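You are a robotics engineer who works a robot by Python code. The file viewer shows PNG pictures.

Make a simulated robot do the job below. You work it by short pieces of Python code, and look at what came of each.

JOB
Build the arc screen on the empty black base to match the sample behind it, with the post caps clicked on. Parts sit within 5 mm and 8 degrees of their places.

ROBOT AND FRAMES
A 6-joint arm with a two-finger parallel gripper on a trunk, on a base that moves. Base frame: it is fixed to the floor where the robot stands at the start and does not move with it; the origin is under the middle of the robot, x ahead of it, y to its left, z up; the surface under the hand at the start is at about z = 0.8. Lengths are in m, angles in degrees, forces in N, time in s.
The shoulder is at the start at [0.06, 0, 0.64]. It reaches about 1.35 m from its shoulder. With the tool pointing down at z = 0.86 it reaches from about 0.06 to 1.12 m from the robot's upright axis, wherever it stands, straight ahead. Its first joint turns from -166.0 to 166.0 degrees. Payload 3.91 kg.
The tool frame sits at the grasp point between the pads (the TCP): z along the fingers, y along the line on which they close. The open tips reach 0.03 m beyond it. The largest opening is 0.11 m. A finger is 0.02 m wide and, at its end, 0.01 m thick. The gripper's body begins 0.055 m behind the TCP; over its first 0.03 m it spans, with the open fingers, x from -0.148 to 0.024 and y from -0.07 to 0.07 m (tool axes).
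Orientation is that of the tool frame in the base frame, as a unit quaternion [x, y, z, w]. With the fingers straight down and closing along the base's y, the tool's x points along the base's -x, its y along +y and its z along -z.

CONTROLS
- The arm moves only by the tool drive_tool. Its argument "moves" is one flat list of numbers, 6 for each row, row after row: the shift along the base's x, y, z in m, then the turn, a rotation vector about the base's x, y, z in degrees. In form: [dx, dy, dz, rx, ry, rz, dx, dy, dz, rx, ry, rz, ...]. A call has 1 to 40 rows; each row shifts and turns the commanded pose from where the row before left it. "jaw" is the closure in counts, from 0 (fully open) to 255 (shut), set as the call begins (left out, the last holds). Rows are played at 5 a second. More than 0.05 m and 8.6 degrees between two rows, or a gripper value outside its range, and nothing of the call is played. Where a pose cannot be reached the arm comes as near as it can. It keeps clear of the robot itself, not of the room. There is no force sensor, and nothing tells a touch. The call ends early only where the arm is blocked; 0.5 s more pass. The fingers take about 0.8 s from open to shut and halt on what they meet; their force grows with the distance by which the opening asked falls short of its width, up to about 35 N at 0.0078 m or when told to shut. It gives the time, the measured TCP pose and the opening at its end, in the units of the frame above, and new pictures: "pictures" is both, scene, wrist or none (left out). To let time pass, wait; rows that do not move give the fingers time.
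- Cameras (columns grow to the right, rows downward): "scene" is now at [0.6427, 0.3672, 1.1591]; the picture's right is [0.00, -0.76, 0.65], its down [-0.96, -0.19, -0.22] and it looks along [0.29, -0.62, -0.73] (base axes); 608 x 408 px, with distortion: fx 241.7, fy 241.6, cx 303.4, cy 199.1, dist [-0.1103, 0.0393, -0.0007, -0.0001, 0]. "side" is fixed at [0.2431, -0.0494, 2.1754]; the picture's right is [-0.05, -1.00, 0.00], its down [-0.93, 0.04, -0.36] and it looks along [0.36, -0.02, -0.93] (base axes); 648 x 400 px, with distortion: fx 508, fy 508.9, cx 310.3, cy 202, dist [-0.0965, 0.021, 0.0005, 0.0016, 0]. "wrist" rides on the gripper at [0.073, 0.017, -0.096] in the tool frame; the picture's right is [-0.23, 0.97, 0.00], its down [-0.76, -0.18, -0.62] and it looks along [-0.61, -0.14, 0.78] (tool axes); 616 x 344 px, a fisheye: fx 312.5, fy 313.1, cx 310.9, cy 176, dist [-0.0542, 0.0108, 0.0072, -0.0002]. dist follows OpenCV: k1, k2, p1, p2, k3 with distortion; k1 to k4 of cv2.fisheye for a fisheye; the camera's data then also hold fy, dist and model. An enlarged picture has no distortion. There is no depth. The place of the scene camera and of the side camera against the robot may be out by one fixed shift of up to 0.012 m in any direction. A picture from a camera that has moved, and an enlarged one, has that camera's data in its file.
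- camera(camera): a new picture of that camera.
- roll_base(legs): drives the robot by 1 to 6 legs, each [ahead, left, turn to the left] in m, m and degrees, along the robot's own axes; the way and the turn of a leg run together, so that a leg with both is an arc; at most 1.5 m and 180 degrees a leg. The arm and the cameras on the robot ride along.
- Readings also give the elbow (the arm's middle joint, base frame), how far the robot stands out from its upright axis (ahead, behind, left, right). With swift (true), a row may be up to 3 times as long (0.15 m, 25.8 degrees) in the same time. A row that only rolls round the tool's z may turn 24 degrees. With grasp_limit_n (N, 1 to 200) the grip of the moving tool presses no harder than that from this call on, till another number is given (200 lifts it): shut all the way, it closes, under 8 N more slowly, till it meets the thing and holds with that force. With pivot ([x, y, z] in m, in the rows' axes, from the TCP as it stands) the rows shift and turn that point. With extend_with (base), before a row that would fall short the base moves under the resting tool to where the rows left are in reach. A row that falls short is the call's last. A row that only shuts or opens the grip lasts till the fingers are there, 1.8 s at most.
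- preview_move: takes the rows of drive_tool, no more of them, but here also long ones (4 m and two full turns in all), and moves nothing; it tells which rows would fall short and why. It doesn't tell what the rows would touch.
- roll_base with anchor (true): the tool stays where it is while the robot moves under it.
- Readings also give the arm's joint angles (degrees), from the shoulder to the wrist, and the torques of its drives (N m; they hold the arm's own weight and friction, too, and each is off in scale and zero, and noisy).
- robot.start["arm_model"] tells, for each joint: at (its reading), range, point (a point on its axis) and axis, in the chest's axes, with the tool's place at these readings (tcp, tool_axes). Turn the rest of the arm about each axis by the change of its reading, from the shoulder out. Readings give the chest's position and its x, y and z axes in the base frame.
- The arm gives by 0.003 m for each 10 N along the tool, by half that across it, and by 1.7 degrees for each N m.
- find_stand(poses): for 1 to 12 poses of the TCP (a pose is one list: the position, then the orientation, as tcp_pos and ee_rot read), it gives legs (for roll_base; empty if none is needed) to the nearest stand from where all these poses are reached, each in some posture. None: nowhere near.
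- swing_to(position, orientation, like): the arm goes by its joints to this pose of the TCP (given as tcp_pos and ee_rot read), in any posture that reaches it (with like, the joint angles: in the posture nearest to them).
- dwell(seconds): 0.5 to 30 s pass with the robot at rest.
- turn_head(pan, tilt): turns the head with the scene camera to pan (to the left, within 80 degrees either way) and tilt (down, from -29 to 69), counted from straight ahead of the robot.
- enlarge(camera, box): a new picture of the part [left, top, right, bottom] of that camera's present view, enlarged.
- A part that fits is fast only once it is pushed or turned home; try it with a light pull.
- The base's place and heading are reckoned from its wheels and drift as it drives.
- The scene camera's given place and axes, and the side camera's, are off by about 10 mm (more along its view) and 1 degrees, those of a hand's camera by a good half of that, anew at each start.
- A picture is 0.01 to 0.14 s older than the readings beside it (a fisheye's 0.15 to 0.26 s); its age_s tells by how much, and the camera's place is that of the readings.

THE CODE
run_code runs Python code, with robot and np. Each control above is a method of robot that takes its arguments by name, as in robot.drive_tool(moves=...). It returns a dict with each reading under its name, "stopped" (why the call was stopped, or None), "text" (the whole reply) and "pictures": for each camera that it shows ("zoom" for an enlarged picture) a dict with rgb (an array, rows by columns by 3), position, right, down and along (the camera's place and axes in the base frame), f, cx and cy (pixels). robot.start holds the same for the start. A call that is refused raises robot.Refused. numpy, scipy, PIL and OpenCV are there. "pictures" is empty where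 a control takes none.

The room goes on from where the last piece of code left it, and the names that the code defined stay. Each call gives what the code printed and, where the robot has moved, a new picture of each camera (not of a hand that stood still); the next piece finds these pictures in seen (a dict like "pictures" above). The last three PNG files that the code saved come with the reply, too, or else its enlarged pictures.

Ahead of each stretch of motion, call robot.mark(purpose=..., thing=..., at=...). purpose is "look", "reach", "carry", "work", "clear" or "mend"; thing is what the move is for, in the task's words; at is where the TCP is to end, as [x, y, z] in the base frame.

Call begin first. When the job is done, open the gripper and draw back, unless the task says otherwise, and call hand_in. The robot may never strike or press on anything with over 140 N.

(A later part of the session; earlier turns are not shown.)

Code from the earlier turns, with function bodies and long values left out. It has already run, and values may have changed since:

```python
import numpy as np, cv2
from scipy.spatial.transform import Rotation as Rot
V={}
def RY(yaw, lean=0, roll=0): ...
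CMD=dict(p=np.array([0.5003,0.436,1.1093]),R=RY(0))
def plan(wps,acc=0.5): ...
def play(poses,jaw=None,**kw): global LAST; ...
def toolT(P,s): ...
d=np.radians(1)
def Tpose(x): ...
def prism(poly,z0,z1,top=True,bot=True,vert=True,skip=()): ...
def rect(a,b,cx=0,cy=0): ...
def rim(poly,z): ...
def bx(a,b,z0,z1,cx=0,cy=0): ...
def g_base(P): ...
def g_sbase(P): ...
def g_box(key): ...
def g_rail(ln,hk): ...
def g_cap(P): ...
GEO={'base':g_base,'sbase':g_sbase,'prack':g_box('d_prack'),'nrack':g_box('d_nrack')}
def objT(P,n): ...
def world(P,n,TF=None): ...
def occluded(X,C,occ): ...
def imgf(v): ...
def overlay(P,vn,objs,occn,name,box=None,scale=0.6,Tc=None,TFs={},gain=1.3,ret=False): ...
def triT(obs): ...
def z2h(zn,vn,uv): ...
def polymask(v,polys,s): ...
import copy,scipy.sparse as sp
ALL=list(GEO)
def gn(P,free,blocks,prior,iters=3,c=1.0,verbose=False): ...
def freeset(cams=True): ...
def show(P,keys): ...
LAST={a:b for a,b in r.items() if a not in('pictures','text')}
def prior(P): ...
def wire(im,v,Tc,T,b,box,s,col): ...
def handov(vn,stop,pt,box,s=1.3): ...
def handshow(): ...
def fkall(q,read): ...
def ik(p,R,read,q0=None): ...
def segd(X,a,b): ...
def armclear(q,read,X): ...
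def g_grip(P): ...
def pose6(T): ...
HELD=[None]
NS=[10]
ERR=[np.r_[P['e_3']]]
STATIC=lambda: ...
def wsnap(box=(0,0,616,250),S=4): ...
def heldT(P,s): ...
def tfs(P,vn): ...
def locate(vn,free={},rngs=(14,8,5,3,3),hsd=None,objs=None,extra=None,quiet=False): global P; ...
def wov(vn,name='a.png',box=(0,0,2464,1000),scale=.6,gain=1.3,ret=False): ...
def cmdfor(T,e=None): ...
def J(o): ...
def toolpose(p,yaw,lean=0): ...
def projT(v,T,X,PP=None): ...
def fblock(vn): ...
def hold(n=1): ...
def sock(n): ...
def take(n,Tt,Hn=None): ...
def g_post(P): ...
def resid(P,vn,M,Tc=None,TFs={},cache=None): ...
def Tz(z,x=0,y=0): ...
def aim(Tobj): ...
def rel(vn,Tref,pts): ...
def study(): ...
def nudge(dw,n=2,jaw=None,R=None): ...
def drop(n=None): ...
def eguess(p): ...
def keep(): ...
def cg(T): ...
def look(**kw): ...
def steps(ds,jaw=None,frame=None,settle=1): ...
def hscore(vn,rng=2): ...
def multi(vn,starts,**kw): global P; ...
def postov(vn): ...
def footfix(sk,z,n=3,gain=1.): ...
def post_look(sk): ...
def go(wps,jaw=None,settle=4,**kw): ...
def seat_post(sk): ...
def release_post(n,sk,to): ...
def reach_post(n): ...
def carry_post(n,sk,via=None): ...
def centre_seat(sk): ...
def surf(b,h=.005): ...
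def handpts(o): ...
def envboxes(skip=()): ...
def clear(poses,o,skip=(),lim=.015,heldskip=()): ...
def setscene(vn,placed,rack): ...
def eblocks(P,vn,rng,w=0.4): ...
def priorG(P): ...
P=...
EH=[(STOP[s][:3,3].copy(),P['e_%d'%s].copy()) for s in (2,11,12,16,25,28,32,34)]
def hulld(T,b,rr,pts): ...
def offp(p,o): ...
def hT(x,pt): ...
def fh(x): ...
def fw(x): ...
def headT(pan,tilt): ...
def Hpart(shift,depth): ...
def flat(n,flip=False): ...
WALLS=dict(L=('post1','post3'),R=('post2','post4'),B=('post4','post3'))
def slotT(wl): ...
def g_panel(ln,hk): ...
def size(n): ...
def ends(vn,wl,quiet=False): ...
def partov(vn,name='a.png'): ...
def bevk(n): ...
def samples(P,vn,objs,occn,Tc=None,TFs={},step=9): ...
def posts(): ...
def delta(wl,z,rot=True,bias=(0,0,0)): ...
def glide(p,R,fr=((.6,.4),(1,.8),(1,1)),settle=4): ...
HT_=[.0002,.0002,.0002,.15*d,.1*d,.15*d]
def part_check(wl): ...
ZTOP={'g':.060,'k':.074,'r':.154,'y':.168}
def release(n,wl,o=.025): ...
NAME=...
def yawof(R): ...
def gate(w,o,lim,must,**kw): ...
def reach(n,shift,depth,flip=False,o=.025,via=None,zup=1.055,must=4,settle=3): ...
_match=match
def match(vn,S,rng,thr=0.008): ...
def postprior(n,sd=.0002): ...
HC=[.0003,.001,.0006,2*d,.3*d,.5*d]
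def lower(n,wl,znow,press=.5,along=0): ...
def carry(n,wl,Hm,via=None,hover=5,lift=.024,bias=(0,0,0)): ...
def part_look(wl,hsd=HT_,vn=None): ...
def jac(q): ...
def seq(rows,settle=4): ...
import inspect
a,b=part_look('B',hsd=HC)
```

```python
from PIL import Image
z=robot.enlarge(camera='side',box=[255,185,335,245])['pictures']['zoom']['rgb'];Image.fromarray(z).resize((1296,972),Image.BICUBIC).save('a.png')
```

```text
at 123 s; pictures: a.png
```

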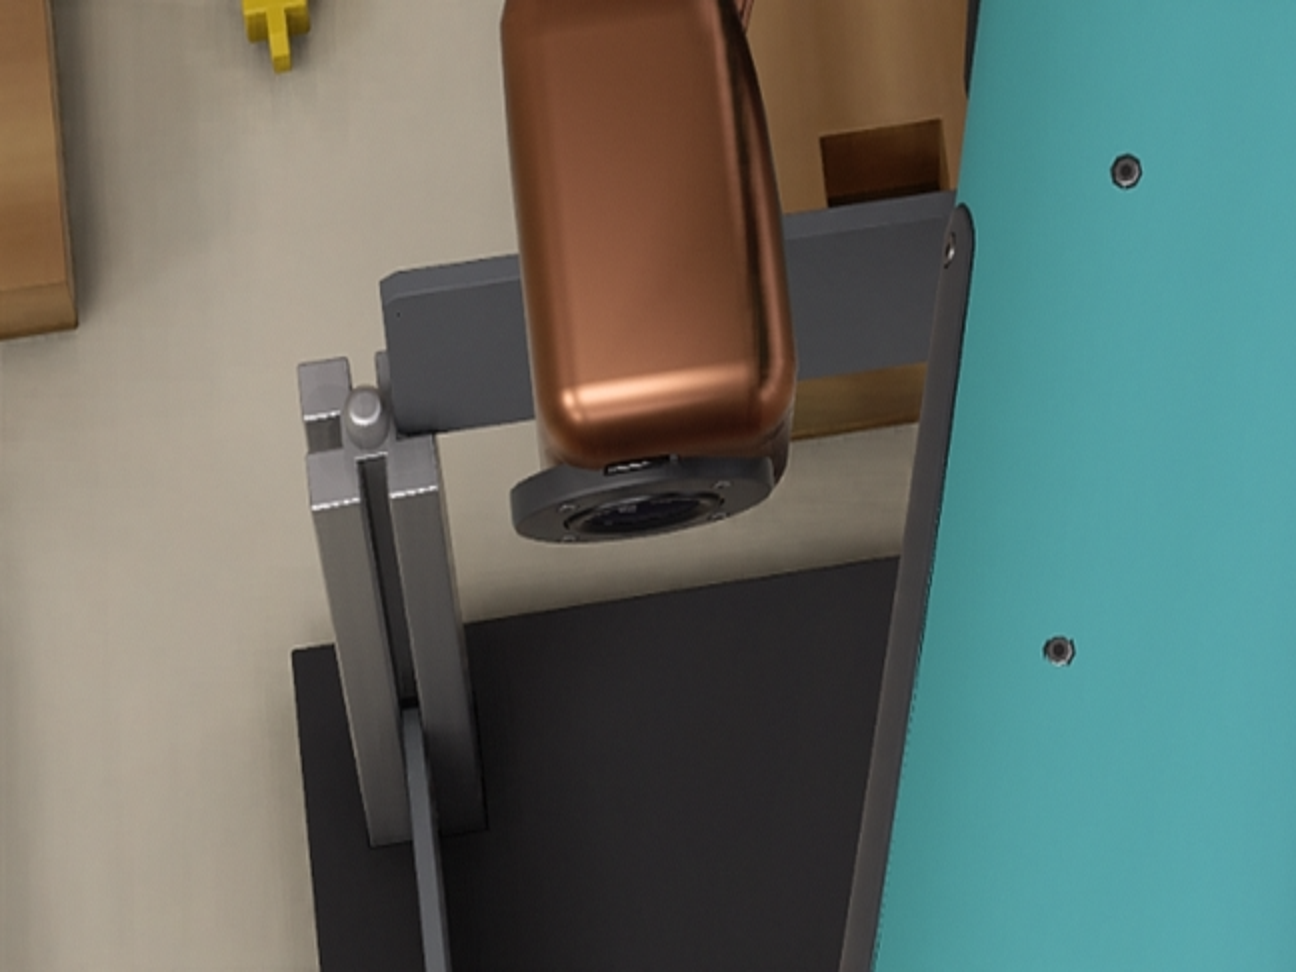

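```python
def lower(n,wl,znow,press=.5,along=0,across=0,pitch=0):
    l,h=size(n);zt=ZTOP['r' if n=='gr' else n[0]]*1000-h*1000-169.9   # lower edge's place against the post tops
    dz=(zt+.3-znow-press)/1000;S_=slotT(wl)
    p0=CMD['p'].copy();lat=S_[:3,1]*along/1000+S_[:3,0]*across/1000
    p1=p0+[0,0,dz]+lat;R1=Rot.from_rotvec(S_[:3,0]*pitch*d)*CMD['R']
    w=[dict(p=p1+[0,0,min(.012,-dz*.6)],R=R1,v=.1),dict(p=p1,v=.025)]
    if dz<-.05 and (pitch or along or across): w=[dict(p=p0+lat+[0,0,-.015],R=R1,v=.06)]+w
    gate(w,LAST['opening'],.012,2.5,heldskip=ALL+['table'],skip=(n,))
    robot.mark(purpose='carry',thing=NAME[n],at=list(p1))
    tq0=np.array(LAST['joint torques']);r=go(w,settle=3)
    vn=wsnap();locate(vn,hsd=HT_,rngs=(12,8,6,4,3,3));a,b=ends(vn,wl);wov(vn);print('   aim z',round(zt,1));return a,b
a,b=lower('g3','B',(a[2]+b[2])/2,across=-.4,pitch=-.55)
```

```text
clear {'rail-post4': (9.9, 1.0), 'body-post4': (7.8, 1.0), 'wbrk-post4': (4.5, 1.0), 'wcam-post4': (9.5, 1.0), 'flange-post4': (11.5, 1.0)}
t 125.4 tcp [0.6764, -0.1417, 0.8994] err mm [-1.7 -2.   1.8] deg [0.32 0.11 0.24] open 0.0031 stopped None 
   q [13.2, 4.6, 0.0, 102.8, 0.3, 72.5, -107.8] tq [1.15, -25.59, 1.73, -26.04, 0.01, 0.18, 0.0]
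w55 n 441 med 0.37 {'base': '28/0.3', 'sbase': '66/0.3', 'prack': '87/0.2', 'cap3': '28/0.5', 'cap4': '24/0.3', 'g2': '55/0.4', 'y2': '11/0.4', 'y3': '57/0.9', 'post2': '28/2.5', 'post4': '57/0.3'}
  tool err mm [ 0.41 -1.38  1.4 ] deg [0.4  0.25 0.28] sd [0.04 0.03 0.08 0.02 0.01 0.01]
  held in tool [-55.04  -0.23  16.95] d [-0.07  1.15 -0.03] [ 0.03 -0.09  0.14] sd [0.2  0.2  0.2  0.15 0.1  0.15]
  held in world [674.2  -86.1  882.49] [4.8  0.43 0.03]
  ENDS across near -0.59 far -0.34 | along 0.23 | z near -169.33 far -167.96 yaw,pitch,roll [-0.08  0.43  0.03]
   aim z -169.9
at 125 s; pictures: scene, wrist, side, a.png
```

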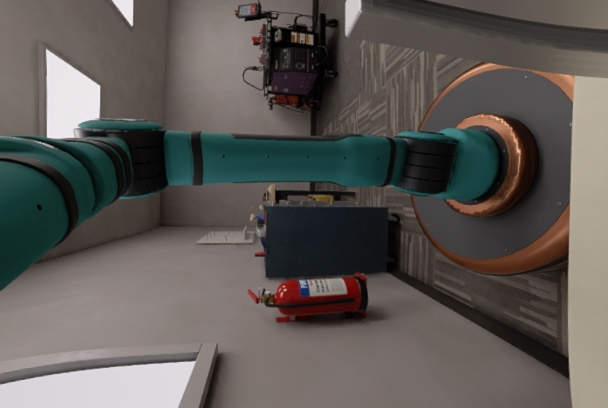

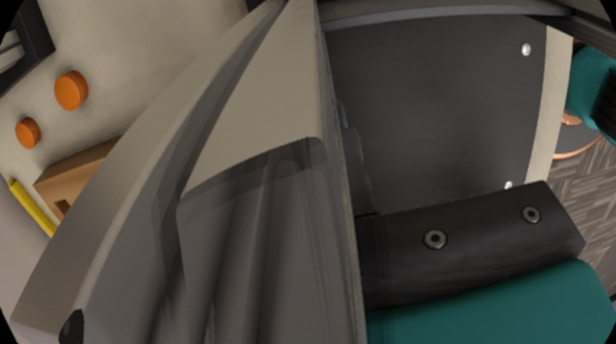

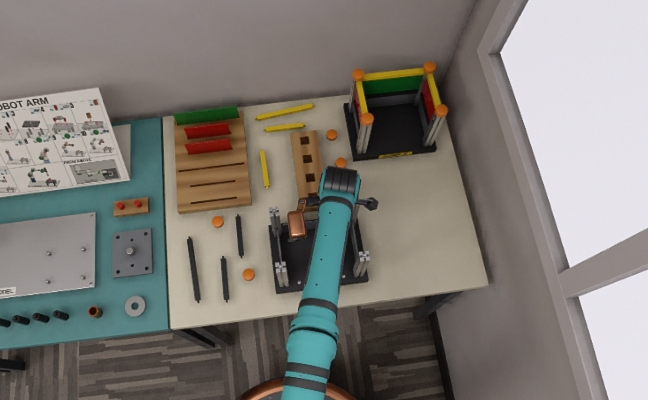

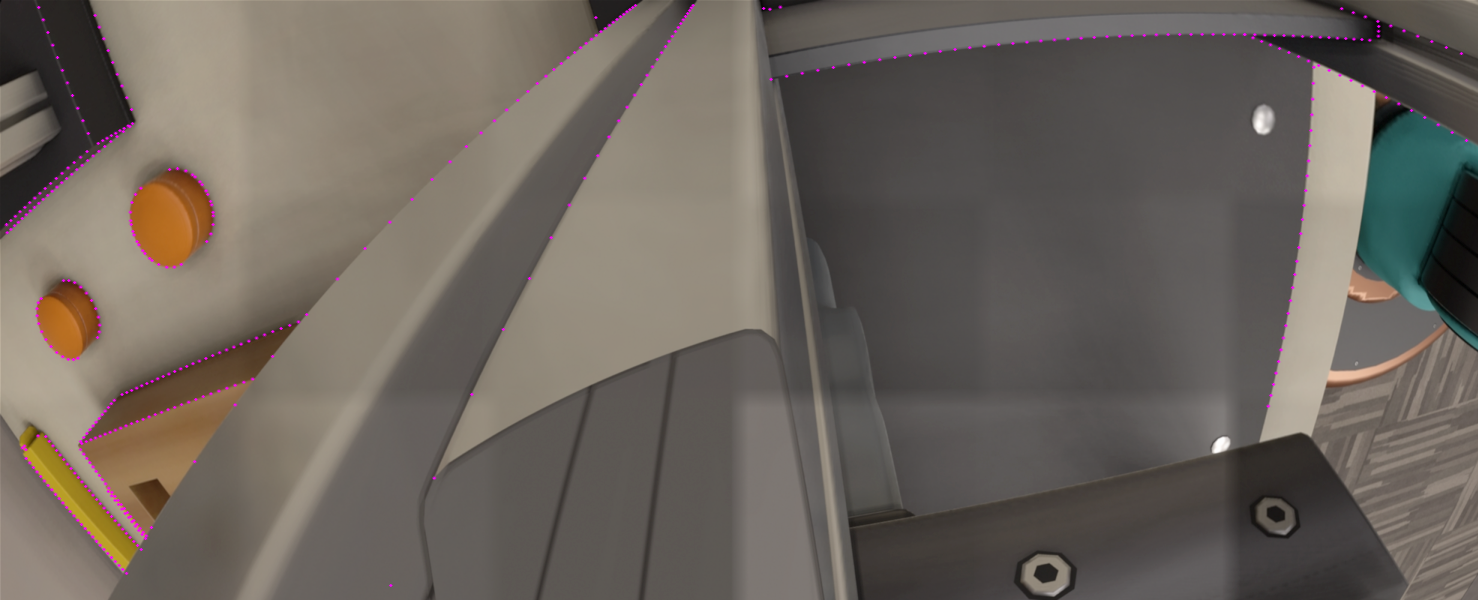

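```python
release('g3','B')
print(np.round(P['o_k1'][:3]*1000,1),np.degrees(P['o_k1'][3:]).round(1),P['d_rail'])
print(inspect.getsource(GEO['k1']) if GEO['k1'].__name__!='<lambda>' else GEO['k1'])
Hm=reach('k1',.025,.0105,o=.028)
```

```text
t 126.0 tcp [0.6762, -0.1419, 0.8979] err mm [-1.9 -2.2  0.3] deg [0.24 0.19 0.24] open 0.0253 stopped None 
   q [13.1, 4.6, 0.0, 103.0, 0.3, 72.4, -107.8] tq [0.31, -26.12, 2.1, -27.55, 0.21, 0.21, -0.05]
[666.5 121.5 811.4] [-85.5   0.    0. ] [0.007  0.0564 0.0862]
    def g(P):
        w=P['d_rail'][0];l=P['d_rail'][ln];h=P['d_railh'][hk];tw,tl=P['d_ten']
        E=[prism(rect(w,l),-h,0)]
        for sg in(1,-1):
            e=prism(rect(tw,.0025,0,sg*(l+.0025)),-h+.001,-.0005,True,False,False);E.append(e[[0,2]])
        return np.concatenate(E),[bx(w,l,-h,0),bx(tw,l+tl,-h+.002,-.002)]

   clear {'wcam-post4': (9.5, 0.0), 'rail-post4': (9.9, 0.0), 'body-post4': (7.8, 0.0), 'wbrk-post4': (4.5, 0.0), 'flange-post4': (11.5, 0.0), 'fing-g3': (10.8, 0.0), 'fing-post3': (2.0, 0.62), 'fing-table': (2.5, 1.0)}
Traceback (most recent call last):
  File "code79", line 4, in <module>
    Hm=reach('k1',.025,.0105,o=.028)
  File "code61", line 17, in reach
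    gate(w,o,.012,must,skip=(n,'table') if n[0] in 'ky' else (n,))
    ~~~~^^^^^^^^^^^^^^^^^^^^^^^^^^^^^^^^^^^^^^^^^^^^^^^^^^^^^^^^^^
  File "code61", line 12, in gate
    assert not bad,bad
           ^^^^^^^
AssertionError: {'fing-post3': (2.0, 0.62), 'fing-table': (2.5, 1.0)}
at 126 s; pictures: scene, wrist, side
```

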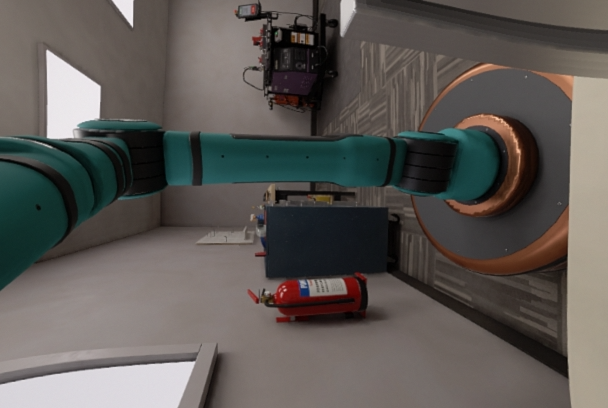

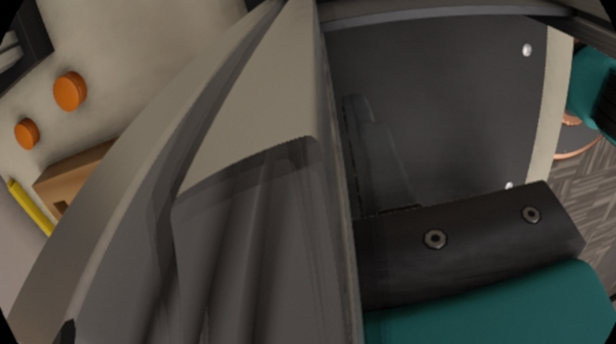

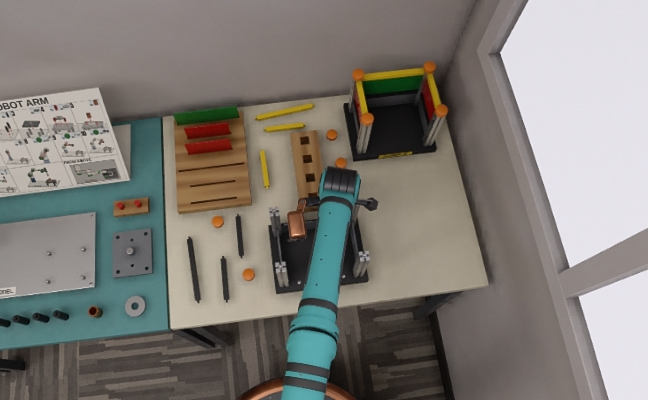

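```python
def gate(w,o,lim,must,**kw):
    cl=clear(plan(w),o,lim=lim,**kw);print('   clear',cl)
    bad={k:v for k,v in cl.items() if v[0]<(min(must,2.0) if k=='fing-table' else must)}
    assert not bad,bad
def reachw(n,shift,depth,flip=False,via=None,zup=1.055,fr=.85):
    G=flat(n,flip)@np.linalg.inv(Hpart(shift,depth));c=cg(G);p0=CMD['p'];y0,y1=yawof(CMD['R']),yawof(c['R'])
    mid=np.r_[p0[:2]+(c['p'][:2]-p0[:2])*fr,zup+.01] if via is None else np.array(via)
    w=[dict(p=np.r_[p0[:2],max(zup,p0[2]+.03)],b=.018,v=.18),dict(p=mid,R=RY(y0+(y1-y0)*.85),b=.05),dict(p=c['p']+[0,0,.11],R=c['R'],b=.05),dict(c,v=.11)]
    return G,w
def reach(n,shift,depth,flip=False,o=.025,via=None,zup=1.055,must=4,settle=3,fr=.85):
    G,w=reachw(n,shift,depth,flip,via,zup,fr)
    gate(w,o,.012,must,skip=(n,))
    robot.mark(purpose='reach',thing=NAME[n],at=list(G[:3,3]))
    r=go(w,jaw=J(o),settle=settle)
    ERR[0]=eguess(CMD['p']);vn=look(quiet=True);keep()
    Hn=np.linalg.inv(toolT(P,NS[0]))@flat(n,flip);print('   tool err',(ERR[0][:3]*1000).round(2),np.degrees(ERR[0][3:]).round(2),'part in tool',(Hn[:3,3]*1000).round(2),'yaw',np.degrees(np.arctan2(Hn[1,1],-Hn[0,1])).round(2),'med',np.median(np.abs(gn.res)).round(2))
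    return Hn
for fr in(.85,1.):
    G,w=reachw('k1',.025,.0105,fr=fr);print(fr,len(plan(w)),clear(plan(w),.028,lim=.03,skip=('k1',)))
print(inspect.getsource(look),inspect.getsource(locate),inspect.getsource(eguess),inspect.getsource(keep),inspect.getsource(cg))
```

```text
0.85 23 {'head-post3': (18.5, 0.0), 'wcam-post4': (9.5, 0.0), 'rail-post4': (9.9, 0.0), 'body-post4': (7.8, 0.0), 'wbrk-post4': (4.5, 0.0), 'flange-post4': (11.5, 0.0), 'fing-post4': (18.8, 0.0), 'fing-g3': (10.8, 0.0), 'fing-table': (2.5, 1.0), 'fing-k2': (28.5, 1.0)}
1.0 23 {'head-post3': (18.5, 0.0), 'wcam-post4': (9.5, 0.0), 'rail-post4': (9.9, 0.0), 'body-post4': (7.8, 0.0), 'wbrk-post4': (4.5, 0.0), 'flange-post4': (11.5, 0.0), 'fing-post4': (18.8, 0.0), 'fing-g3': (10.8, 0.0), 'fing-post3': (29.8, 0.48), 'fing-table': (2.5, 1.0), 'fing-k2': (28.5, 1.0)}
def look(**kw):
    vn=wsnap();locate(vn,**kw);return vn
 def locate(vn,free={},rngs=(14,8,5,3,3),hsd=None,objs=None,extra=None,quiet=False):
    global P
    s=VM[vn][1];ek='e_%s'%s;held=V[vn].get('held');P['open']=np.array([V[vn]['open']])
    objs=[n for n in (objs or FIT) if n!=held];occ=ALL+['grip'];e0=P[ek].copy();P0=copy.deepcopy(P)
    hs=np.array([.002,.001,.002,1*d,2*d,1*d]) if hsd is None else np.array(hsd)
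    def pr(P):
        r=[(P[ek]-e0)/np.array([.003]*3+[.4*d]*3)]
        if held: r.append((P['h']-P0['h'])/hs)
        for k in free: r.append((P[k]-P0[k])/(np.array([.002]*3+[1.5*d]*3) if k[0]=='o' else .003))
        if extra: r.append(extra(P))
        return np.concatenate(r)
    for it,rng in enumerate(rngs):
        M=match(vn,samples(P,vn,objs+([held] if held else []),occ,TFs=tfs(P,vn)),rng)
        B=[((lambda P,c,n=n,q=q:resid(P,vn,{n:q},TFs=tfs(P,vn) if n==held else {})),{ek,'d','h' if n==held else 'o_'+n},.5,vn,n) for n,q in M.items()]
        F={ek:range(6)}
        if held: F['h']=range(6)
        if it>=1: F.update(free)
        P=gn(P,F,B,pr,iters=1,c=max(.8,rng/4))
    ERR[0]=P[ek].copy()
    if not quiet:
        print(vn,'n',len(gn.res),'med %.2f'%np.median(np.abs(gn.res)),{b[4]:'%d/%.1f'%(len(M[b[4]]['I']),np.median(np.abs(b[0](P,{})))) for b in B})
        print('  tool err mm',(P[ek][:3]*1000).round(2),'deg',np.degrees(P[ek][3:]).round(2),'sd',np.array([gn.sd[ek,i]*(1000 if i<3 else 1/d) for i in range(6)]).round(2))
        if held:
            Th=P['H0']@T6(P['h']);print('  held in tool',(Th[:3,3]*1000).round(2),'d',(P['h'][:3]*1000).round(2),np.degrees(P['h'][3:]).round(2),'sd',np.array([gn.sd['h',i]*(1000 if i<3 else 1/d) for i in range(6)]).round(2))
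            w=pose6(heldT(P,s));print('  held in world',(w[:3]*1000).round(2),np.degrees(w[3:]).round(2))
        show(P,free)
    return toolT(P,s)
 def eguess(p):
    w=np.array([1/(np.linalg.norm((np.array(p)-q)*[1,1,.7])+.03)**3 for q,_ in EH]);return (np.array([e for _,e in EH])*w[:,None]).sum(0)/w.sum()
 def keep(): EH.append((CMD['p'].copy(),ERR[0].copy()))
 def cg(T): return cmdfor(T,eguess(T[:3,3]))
at 126 s; pictures: none, as the robot has not moved
```

```python
Hm=reach('k1',.025,.0105,o=.028)
vn=sorted([k for k in V if k[0]=='w' and k[1:].isdigit()],key=lambda k:int(k[1:]))[-1];print(vn)
locate(vn,free={'o_k1':[0,1,3]});wov(vn)
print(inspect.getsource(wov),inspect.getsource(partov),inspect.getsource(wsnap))
```

```text
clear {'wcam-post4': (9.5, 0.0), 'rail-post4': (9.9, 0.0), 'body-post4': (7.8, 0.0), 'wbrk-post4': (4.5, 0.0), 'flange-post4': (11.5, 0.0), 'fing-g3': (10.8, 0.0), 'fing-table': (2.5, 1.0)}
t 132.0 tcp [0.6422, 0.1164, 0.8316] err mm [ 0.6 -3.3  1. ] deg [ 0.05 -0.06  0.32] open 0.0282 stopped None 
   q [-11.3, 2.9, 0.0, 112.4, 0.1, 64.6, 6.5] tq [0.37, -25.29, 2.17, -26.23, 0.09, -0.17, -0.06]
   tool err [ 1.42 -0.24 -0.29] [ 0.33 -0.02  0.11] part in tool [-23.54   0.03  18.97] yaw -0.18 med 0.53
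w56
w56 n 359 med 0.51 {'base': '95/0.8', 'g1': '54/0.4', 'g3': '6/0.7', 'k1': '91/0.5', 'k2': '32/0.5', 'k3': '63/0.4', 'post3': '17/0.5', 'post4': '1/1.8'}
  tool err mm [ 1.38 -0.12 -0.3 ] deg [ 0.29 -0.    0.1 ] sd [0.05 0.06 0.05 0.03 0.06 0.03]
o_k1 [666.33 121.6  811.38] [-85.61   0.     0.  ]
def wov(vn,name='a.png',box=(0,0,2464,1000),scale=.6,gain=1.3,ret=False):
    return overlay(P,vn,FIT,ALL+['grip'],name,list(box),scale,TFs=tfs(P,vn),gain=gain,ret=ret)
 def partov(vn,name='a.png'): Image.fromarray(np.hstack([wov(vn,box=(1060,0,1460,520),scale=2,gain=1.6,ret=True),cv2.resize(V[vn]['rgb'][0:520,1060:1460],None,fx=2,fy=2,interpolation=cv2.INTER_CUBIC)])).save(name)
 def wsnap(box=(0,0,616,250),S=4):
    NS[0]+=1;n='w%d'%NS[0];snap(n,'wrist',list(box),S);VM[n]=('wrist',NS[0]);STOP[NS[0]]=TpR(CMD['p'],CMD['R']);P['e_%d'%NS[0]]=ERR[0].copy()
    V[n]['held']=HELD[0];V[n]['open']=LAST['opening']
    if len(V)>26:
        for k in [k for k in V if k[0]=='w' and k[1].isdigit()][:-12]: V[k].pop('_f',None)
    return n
at 132 s; pictures: scene, wrist, side, a.png
```

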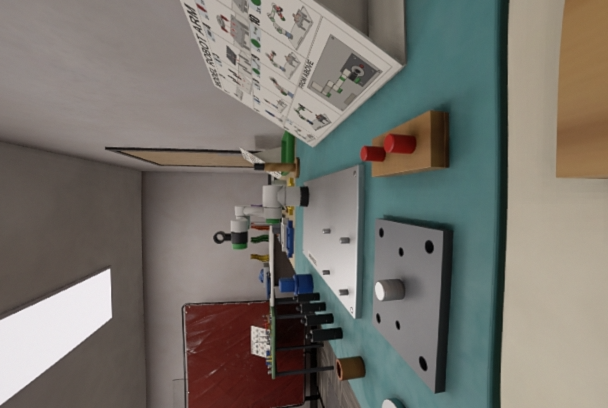

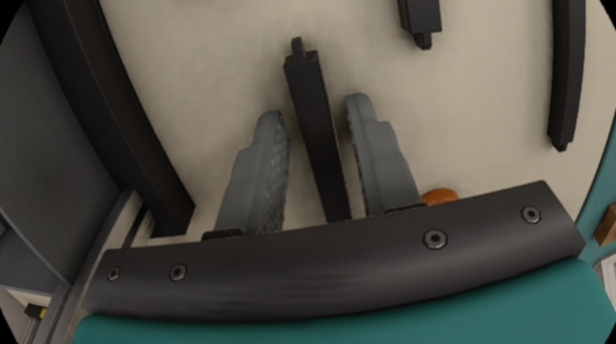

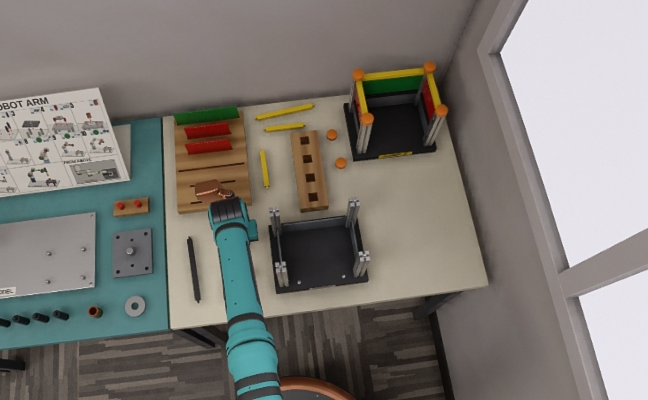

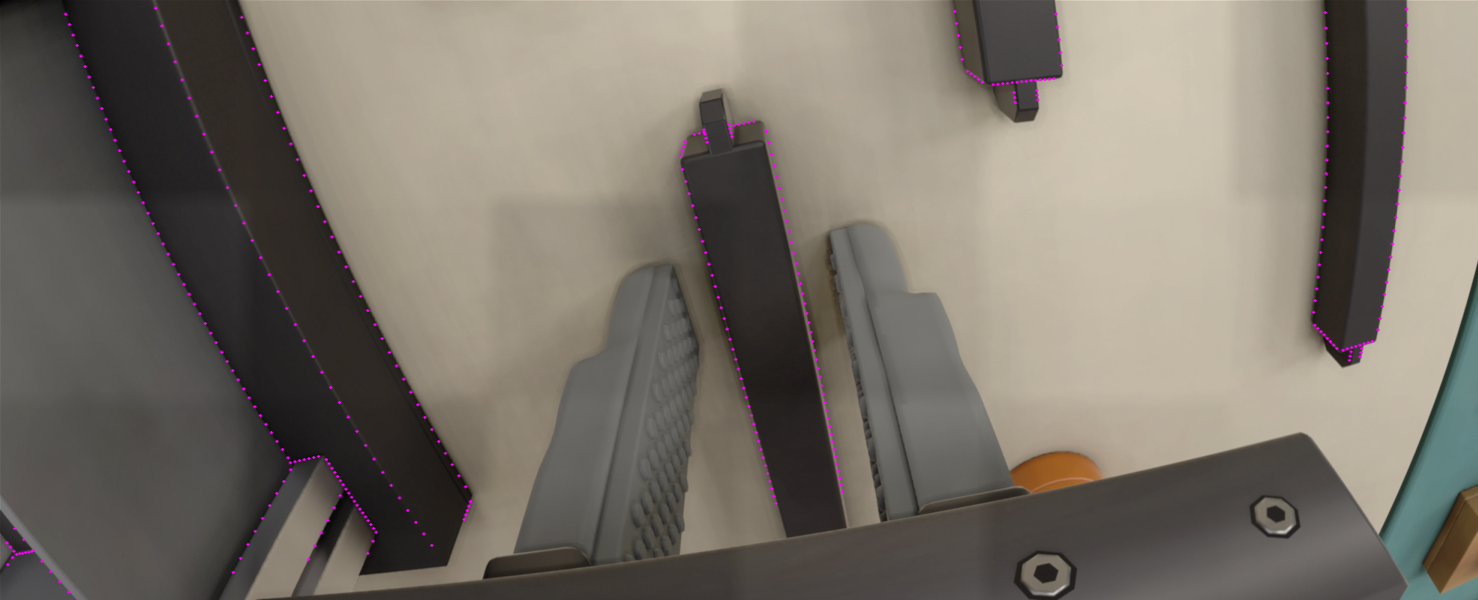

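```python
im=V['w56']['rgb'].astype(float)
def cr(b,s,g=2.2): return np.clip(cv2.resize(im[b[1]:b[3],b[0]:b[2]],None,fx=s,fy=s,interpolation=cv2.INTER_CUBIC)*g,0,255).astype(np.uint8)
Image.fromarray(np.hstack([cr((1110,130,1310,330),4),cr((1580,30,1780,230),4)])).save('a.png')
print(P['d_rail'],P['d_railh'],P['d_ten'],P['d_pan'],P['d_panh'],{k:P[k] for k in P if k.startswith('d_')})
for wl in 'LRB':
    A,B=[objT(P,n) for n in WALLS[wl]];print(wl,np.linalg.norm(A[:3,3]-B[:3,3])*1000)
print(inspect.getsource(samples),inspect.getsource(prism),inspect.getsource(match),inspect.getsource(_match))
```

```text
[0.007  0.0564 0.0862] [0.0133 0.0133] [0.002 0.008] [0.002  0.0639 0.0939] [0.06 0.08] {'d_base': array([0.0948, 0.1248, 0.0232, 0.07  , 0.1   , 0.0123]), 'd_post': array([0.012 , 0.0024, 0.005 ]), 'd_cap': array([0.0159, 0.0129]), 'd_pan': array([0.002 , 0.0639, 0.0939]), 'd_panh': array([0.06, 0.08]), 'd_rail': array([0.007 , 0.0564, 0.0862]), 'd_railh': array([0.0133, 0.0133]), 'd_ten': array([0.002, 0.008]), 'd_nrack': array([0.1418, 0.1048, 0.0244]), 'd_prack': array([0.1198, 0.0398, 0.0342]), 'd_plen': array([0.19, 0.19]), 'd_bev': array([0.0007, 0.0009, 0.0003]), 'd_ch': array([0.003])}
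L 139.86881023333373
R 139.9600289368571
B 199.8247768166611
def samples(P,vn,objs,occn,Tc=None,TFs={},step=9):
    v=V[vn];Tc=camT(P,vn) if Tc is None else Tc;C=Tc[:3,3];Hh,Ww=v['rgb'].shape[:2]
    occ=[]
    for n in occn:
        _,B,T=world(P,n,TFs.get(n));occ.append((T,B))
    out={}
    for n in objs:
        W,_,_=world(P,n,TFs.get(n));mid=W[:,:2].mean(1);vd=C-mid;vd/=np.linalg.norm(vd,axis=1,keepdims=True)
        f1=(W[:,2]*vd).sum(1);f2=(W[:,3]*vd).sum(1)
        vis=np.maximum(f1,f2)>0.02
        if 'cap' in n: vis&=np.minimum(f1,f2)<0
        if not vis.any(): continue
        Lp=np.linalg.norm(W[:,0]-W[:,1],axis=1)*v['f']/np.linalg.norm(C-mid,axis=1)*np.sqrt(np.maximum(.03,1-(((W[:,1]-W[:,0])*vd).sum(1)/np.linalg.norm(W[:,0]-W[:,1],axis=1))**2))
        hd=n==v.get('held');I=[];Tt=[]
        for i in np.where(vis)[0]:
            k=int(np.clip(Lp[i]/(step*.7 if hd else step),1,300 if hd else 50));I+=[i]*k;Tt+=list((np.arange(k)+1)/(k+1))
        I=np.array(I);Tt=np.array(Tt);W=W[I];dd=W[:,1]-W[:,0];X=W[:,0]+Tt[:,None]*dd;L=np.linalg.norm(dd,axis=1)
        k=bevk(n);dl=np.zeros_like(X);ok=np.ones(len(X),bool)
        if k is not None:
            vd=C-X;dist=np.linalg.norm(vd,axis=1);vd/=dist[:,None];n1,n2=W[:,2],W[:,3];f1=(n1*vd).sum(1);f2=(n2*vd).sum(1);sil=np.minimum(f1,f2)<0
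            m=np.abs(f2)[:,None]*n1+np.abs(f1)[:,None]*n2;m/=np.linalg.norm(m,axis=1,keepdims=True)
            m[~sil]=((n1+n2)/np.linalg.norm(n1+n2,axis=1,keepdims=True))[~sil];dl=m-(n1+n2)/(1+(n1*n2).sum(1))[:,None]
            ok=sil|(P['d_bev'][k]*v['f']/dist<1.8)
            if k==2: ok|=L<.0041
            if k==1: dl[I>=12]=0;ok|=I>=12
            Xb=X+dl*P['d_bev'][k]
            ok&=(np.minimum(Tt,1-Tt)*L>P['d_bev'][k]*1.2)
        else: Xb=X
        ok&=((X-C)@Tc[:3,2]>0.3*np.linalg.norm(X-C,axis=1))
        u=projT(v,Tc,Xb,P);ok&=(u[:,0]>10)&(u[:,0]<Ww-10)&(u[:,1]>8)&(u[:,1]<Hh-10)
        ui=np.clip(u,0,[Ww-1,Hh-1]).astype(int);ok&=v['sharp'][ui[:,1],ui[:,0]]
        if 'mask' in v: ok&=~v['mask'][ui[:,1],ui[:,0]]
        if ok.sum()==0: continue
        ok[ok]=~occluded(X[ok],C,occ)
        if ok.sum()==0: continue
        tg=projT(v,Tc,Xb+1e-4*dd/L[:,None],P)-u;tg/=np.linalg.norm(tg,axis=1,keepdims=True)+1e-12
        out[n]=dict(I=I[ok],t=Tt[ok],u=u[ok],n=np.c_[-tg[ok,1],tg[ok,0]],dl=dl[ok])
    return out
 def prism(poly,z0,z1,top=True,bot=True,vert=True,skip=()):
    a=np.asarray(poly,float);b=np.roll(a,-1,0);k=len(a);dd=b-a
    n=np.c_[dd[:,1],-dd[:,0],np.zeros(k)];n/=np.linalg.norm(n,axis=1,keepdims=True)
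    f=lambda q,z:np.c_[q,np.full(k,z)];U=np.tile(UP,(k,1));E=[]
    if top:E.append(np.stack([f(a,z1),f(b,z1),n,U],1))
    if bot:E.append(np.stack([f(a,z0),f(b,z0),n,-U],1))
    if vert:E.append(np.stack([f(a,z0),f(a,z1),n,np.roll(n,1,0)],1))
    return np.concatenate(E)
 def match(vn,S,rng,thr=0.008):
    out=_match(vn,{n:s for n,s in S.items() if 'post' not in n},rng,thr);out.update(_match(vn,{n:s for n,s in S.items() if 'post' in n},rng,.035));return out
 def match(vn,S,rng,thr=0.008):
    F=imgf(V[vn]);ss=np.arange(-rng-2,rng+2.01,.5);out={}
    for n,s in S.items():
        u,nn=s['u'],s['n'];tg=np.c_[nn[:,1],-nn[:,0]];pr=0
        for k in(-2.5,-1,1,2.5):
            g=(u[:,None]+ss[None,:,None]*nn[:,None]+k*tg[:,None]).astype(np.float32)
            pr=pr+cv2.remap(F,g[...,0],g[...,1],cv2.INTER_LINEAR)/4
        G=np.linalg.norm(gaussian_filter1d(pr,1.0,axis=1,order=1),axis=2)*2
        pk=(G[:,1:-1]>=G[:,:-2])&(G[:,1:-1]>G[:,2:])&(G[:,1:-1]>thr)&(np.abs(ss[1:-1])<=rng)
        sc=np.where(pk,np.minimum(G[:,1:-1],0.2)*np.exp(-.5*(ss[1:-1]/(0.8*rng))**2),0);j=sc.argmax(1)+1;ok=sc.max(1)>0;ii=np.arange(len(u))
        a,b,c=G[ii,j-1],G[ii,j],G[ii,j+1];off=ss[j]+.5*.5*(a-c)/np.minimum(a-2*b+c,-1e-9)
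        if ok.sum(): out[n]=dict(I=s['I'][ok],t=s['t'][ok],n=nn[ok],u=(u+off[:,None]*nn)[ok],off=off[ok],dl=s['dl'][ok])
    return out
at 132 s; pictures: a.png
```

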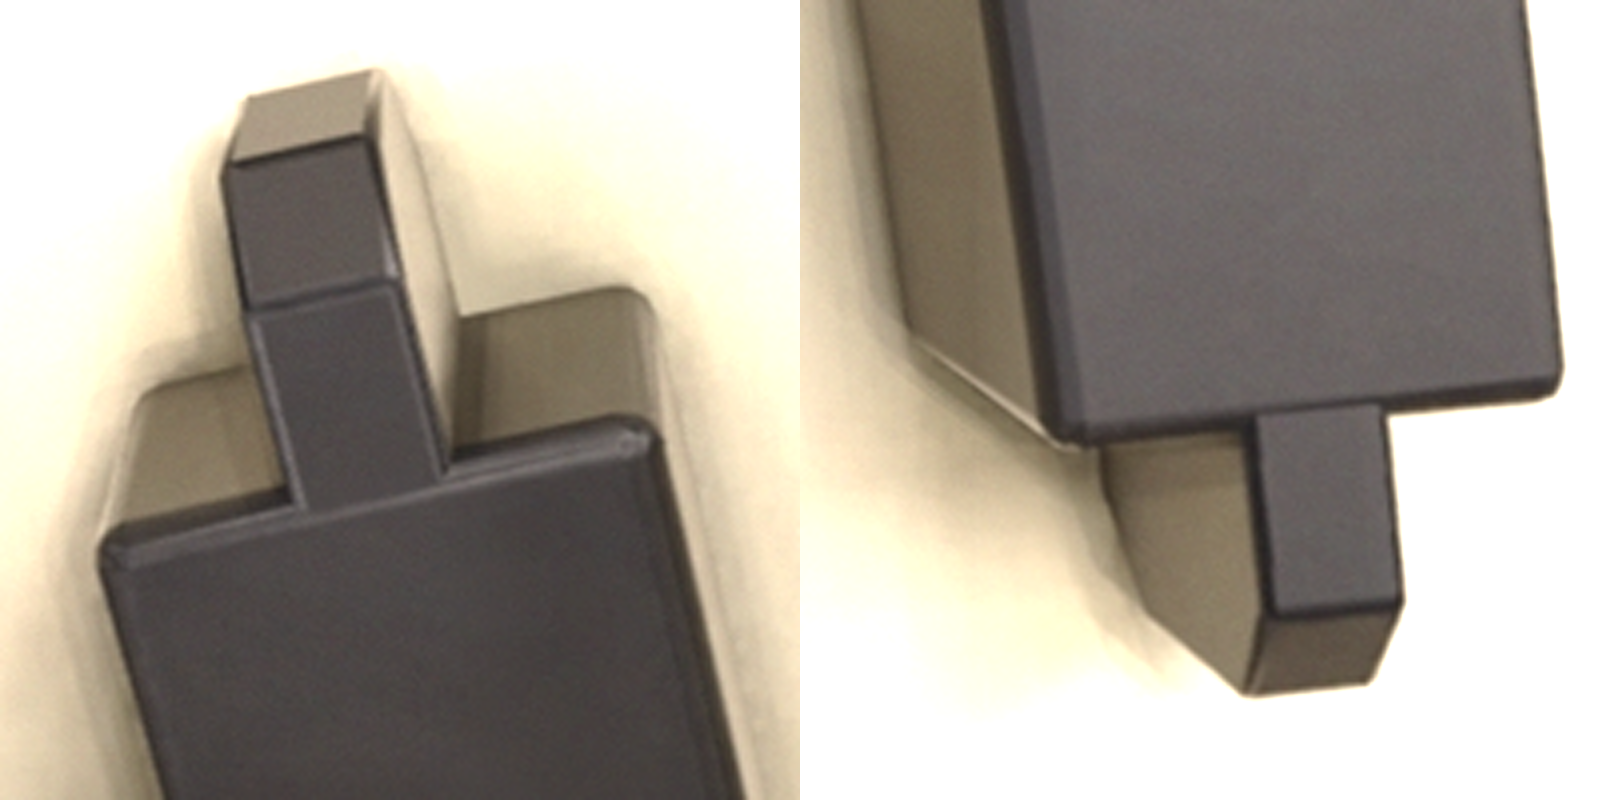

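```python
def mkrail(ln,hk):
    def g(P):
        w=P['d_rail'][0];l=P['d_rail'][ln];h=P['d_railh'][hk];t=P['d_pan'][0];L=P['d_pan'][ln];c=P['d_ch'][0]
        E=[prism(rect(w,l),-h,0)]
        poly=np.array([[L,-h+c],[L,-c],[L-c,0],[l+.0003,0],[-l-.0003,0],[-L+c,0],[-L,-c],[-L,-h+c],[-L+c,-h],[-l-.0003,-h],[l+.0003,-h],[L-c,-h]])
        e=prism(poly,-t,t)[...,[2,0,1]]
        keep_=(np.abs(e[:,0,1])>l+.001)|(np.abs(e[:,1,1])>l+.001)
        E.append(e[keep_])
        return np.concatenate(E),[bx(w,l,-h,0),bx(t,L-c,-h,0),bx(t,L,-h+c,-c)]
    return g
for n in ['k1','k2','k3','y1','y2','y3','sy1','sy2','sy3','sk1','sk2','sk3']: GEO[n]=mkrail(2 if n[-1]=='3' else 1,int('y' in n))
Psave=copy.deepcopy(P)
for hh in(.0133,.014):
    P=copy.deepcopy(Psave);P['d_railh'][:]=hh
    for n in['k1','k2','k3']: P['o_'+n][2]=.798+hh
    locate('w56',free={'o_k1':[0,1,2,3],'o_k2':[0,1,2,3],'o_k3':[0,1,2,3],'d_railh':[0],'d_rail':[0,1],'d_bev':[1]},rngs=(6,5,4,3,3,3,3))
Image.fromarray(np.hstack([wov('w56',box=(1110,130,1310,330),scale=4,gain=2,ret=True),wov('w56',box=(1580,30,1780,230),scale=4,gain=2,ret=True)])).save('a.png')
```

```text
w56 n 427 med 0.34 {'base': '96/0.4', 'g1': '55/0.4', 'g3': '6/0.3', 'k1': '126/0.3', 'k2': '54/0.4', 'k3': '72/0.2', 'post3': '17/0.5', 'post4': '1/0.3'}
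  tool err mm [ 0.85  0.15 -0.43] deg [ 0.06 -0.2   0.26] sd [0.21 0.11 0.18 0.09 0.08 0.07]
o_k1 [665.92 121.82 810.16] [-85.3   0.    0. ]
o_k2 [546.52 161.77 811.27] [-84.8   0.    0. ]
o_k3 [577.44 248.34 810.41] [-80.42   0.     0.  ]
d_railh [13.3 13.3]
d_rail [ 6.9  56.09 86.21]
d_bev [0.74 0.52 0.3 ]
w56 n 427 med 0.34 {'base': '96/0.4', 'g1': '55/0.4', 'g3': '6/0.3', 'k1': '126/0.3', 'k2': '54/0.4', 'k3': '72/0.2', 'post3': '17/0.5', 'post4': '1/0.3'}
  tool err mm [ 0.85  0.15 -0.42] deg [ 0.07 -0.2   0.26] sd [0.21 0.11 0.18 0.09 0.08 0.07]
o_k1 [665.82 121.87 810.62] [-85.3   0.    0. ]
o_k2 [546.4  161.6  811.71] [-84.77   0.     0.  ]
o_k3 [577.23 248.03 810.69] [-80.42   0.     0.  ]
d_railh [13.28 14.  ]
d_rail [ 6.87 56.11 86.21]
d_bev [0.74 0.51 0.3 ]
at 132 s; pictures: a.png
```

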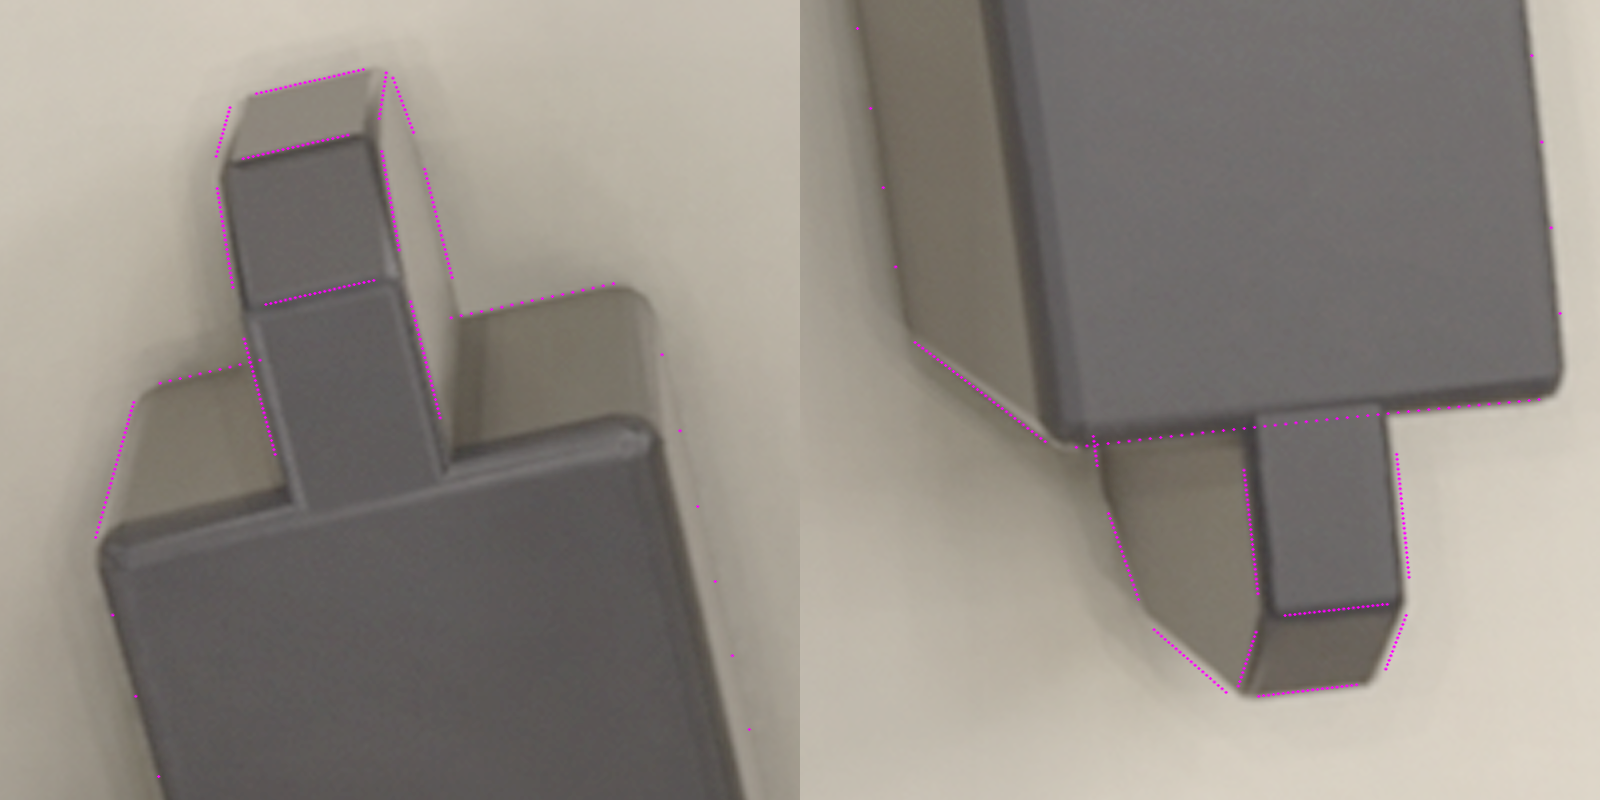

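```python
P=copy.deepcopy(Psave);P['d_railh'][:]=.0134;P['d_rail'][:]=[.0069,.0561,.0861];P['d_bev'][1]=.0005;P['d_ten'][0]=.00183
def mkrail(ln,hk):
    def g(P):
        w=P['d_rail'][0];l=P['d_rail'][ln];h=P['d_railh'][hk];t=P['d_ten'][0];L=P['d_pan'][ln];c=P['d_ch'][0]
        E=[prism(rect(w,l),-h,0)]
        poly=np.array([[L,-h+c],[L,-c],[L-c,0],[l+.0003,0],[-l-.0003,0],[-L+c,0],[-L,-c],[-L,-h+c],[-L+c,-h],[-l-.0003,-h],[l+.0003,-h],[L-c,-h]])
        e=prism(poly,-t,t)[...,[2,0,1]]
        keep_=(np.abs(e[:,0,1])>l+.001)|(np.abs(e[:,1,1])>l+.001)
        E.append(e[keep_])
        return np.concatenate(E),[bx(w,l,-h,0),bx(t,L-c,-h,0),bx(t,L,-h+c,-c)]
    return g
for n in ['k1','k2','k3','y1','y2','y3','sy1','sy2','sy3','sk1','sk2','sk3']: GEO[n]=mkrail(2 if n[-1]=='3' else 1,int('y' in n))
for n in['k1','k2','k3']: P['o_'+n][2]=.8112
locate('w56',free={'o_k1':[0,1,3],'o_k2':[0,1,3],'o_k3':[0,1,3]},rngs=(6,5,4,3,3,3));EH[-1]=(EH[-1][0],ERR[0].copy())
def inhand(n,flip=False):
    Hn=np.linalg.inv(toolT(P,NS[0]))@flat(n,flip);print('   part in tool',(Hn[:3,3]*1000).round(2),'yaw',np.degrees(np.arctan2(Hn[1,1],-Hn[0,1])).round(2));return Hn
Hm=inhand('k1')
def size(n):
    if n[0] in 'ky': return P['d_pan'][1 if n[1]!='3' else 2],.0134
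    return P['d_pan'][2 if n in('g3','gr') else 1],P['d_panh'][int(n[0]=='r' or n=='gr')]
def carryw(n,wl,Hn,via=None,hover=5,lift=.024,bias=(0,0,0),fr=.35):
    l,h=size(n)
    c=cg(slotT(wl)@Tz(h+hover/1000)@np.linalg.inv(Hn));c['p']=c['p']+np.array(bias)/1000;p0=CMD['p'];y0,y1=yawof(CMD['R']),yawof(c['R'])
    zc=c['p'][2]+.028
    mid=np.r_[p0[:2]+(c['p'][:2]-p0[:2])*fr,zc+.005] if via is None else np.r_[via,zc+.005]
    near=c['p']+[0,0,.028];u=mid-near;u*=.035/np.linalg.norm(u)
    return c,[dict(p=p0+[0,0,lift],v=.08),dict(p=np.r_[p0[:2],max(p0[2]+.1,zc-.1)],b=.04),dict(p=mid,R=RY(y0+(y1-y0)*.4),b=.06),dict(p=near+u,R=RY(y1-(y1-y0)*.04)),dict(p=near,R=c['R'],b=.014,v=.08),dict(c,v=.025)]
def Hgrip(Hm):
    Hn=Hpart(-Hm[0,3],.03-Hm[2,3]);Hn[1,3]=-.0003;return Hn
def precarry(n,wl,Hm,**kw):
    Hn=Hgrip(Hm);take(n,None,Hn);c,w=carryw(n,wl,Hn,**kw);print(len(plan(w)),clear(plan(w),.013 if n[0] in 'ky' else .003,lim=.02,heldskip=('nrack','table'),skip=('table',)));HELD[0]=None
precarry('k1','L',Hm)
```

```text
w56 n 423 med 0.43 {'base': '94/0.5', 'g1': '55/0.3', 'g3': '6/1.8', 'k1': '125/0.4', 'k2': '52/0.7', 'k3': '73/0.3', 'post3': '17/0.5', 'post4': '1/0.1'}
  tool err mm [ 0.83  0.12 -0.14] deg [ 0.25 -0.16  0.27] sd [0.22 0.1  0.14 0.07 0.09 0.08]
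o_k1 [665.72 121.96 811.2 ] [-85.37   0.     0.  ]
o_k2 [546.57 162.27 811.2 ] [-85.12   0.     0.  ]
o_k3 [577.38 248.39 811.2 ] [-80.4   0.    0. ]
   part in tool [-23.32   0.13  19.36] yaw -0.26
16 {'fing-table': (2.5, 0.0), 'held-post1': (1.7, 1.0), 'held-post3': (2.4, 1.0)}
at 132 s; pictures: none, as the robot has not moved
```

```python
def carry(n,wl,Hm,**kw):
    r=play(hold(),jaw=255)
    assert (.009<r['opening']<.016) if n[0] in 'ky' else (.001<r['opening']<.006),r['opening']
    Hn=Hgrip(Hm);take(n,None,Hn);l,h=size(n)
    c,w=carryw(n,wl,Hn,**kw)
    gate(w,r['opening'],.012,1.0,heldskip=('nrack','table'),skip=('table',))
    robot.mark(purpose='carry',thing=NAME[n],at=list(c['p']-[0,0,.175-ZTOP['r' if n=='gr' else n[0]]+h]))
    r=go(w,settle=3)
    ERR[0]=eguess(CMD['p']);a,b=part_look(wl,hsd=[.0005,.001,.0004,1*d,1*d,1*d]);return a,b
a,b=carry('k1','L',Hm,hover=4,fr=.3,bias=(0,0,0))
```

```text
t 132.7 tcp [0.6427, 0.116, 0.8321] err mm [ 1.1 -3.7  1.5] deg [0.05 0.05 0.32] open 0.0127 stopped None 
   q [-11.3, 2.9, 0.0, 112.2, 0.1, 64.7, 6.4] tq [-0.07, -24.21, 2.3, -27.11, 0.07, -0.09, 0.02]
   clear {'fing-table': (2.5, 0.0), 'held-post1': (1.7, 1.0), 'held-post3': (2.4, 1.0)}
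t 136.5 tcp [0.5726, 0.0034, 1.0293] err mm [-0.2 -3.2  1.7] deg [0.11 0.05 0.51] open 0.0127 stopped None 
   q [-0.4, -8.4, 0.0, 103.0, -0.1, 85.3, -4.9] tq [0.39, -14.83, 2.25, -28.04, 0.13, -0.11, -0.09]
w57 n 1138 med 0.48 {'base': '74/0.6', 'prack': '16/1.5', 'nrack': '108/0.5', 'cap1': '24/0.6', 'cap2': '18/0.2', 'g1': '45/0.2', 'g2': '136/0.3', 'g3': '80/0.7', 'k2': '79/0.4', 'k3': '127/0.6', 'k1': '140/0.2', 'post2': '188/0.8', 'post4': '103/0.3'}
  tool err mm [-0.6  -1.18  0.57] deg [ 0.09 -0.11  0.35] sd [0.12 0.11 0.06 0.02 0.03 0.02]
  held in tool [-23.65  -0.27  19.36] d [-0.03  0.33  0.  ] [-0.1  -0.11  0.27] sd [0.08 0.1  0.36 0.46 0.29 0.08]
  held in world [ 595.81    7.4  1008.84] [-84.38   0.06  -0.15]
  ENDS across near 0.93 far -0.45 | along -0.63 | z near 4.25 far 4.36 yaw,pitch,roll [ 0.65  0.06 -0.15]
  near post edges (right+/down+ in picture, mm): [('y', 0, 9, -0.06), ('x', 3, 6, 0.12), ('y', 11, 7, -0.07), ('x', 14, 9, 0.08), ('x', 21, 3, 0.04), ('y', 22, 3, -0.66), ('x', 25, 5, 0.37), ('y', 33, 5, -0.13), ('x', 36, 9, 0.13)]
at 137 s; pictures: scene, wrist, side, a.png
```

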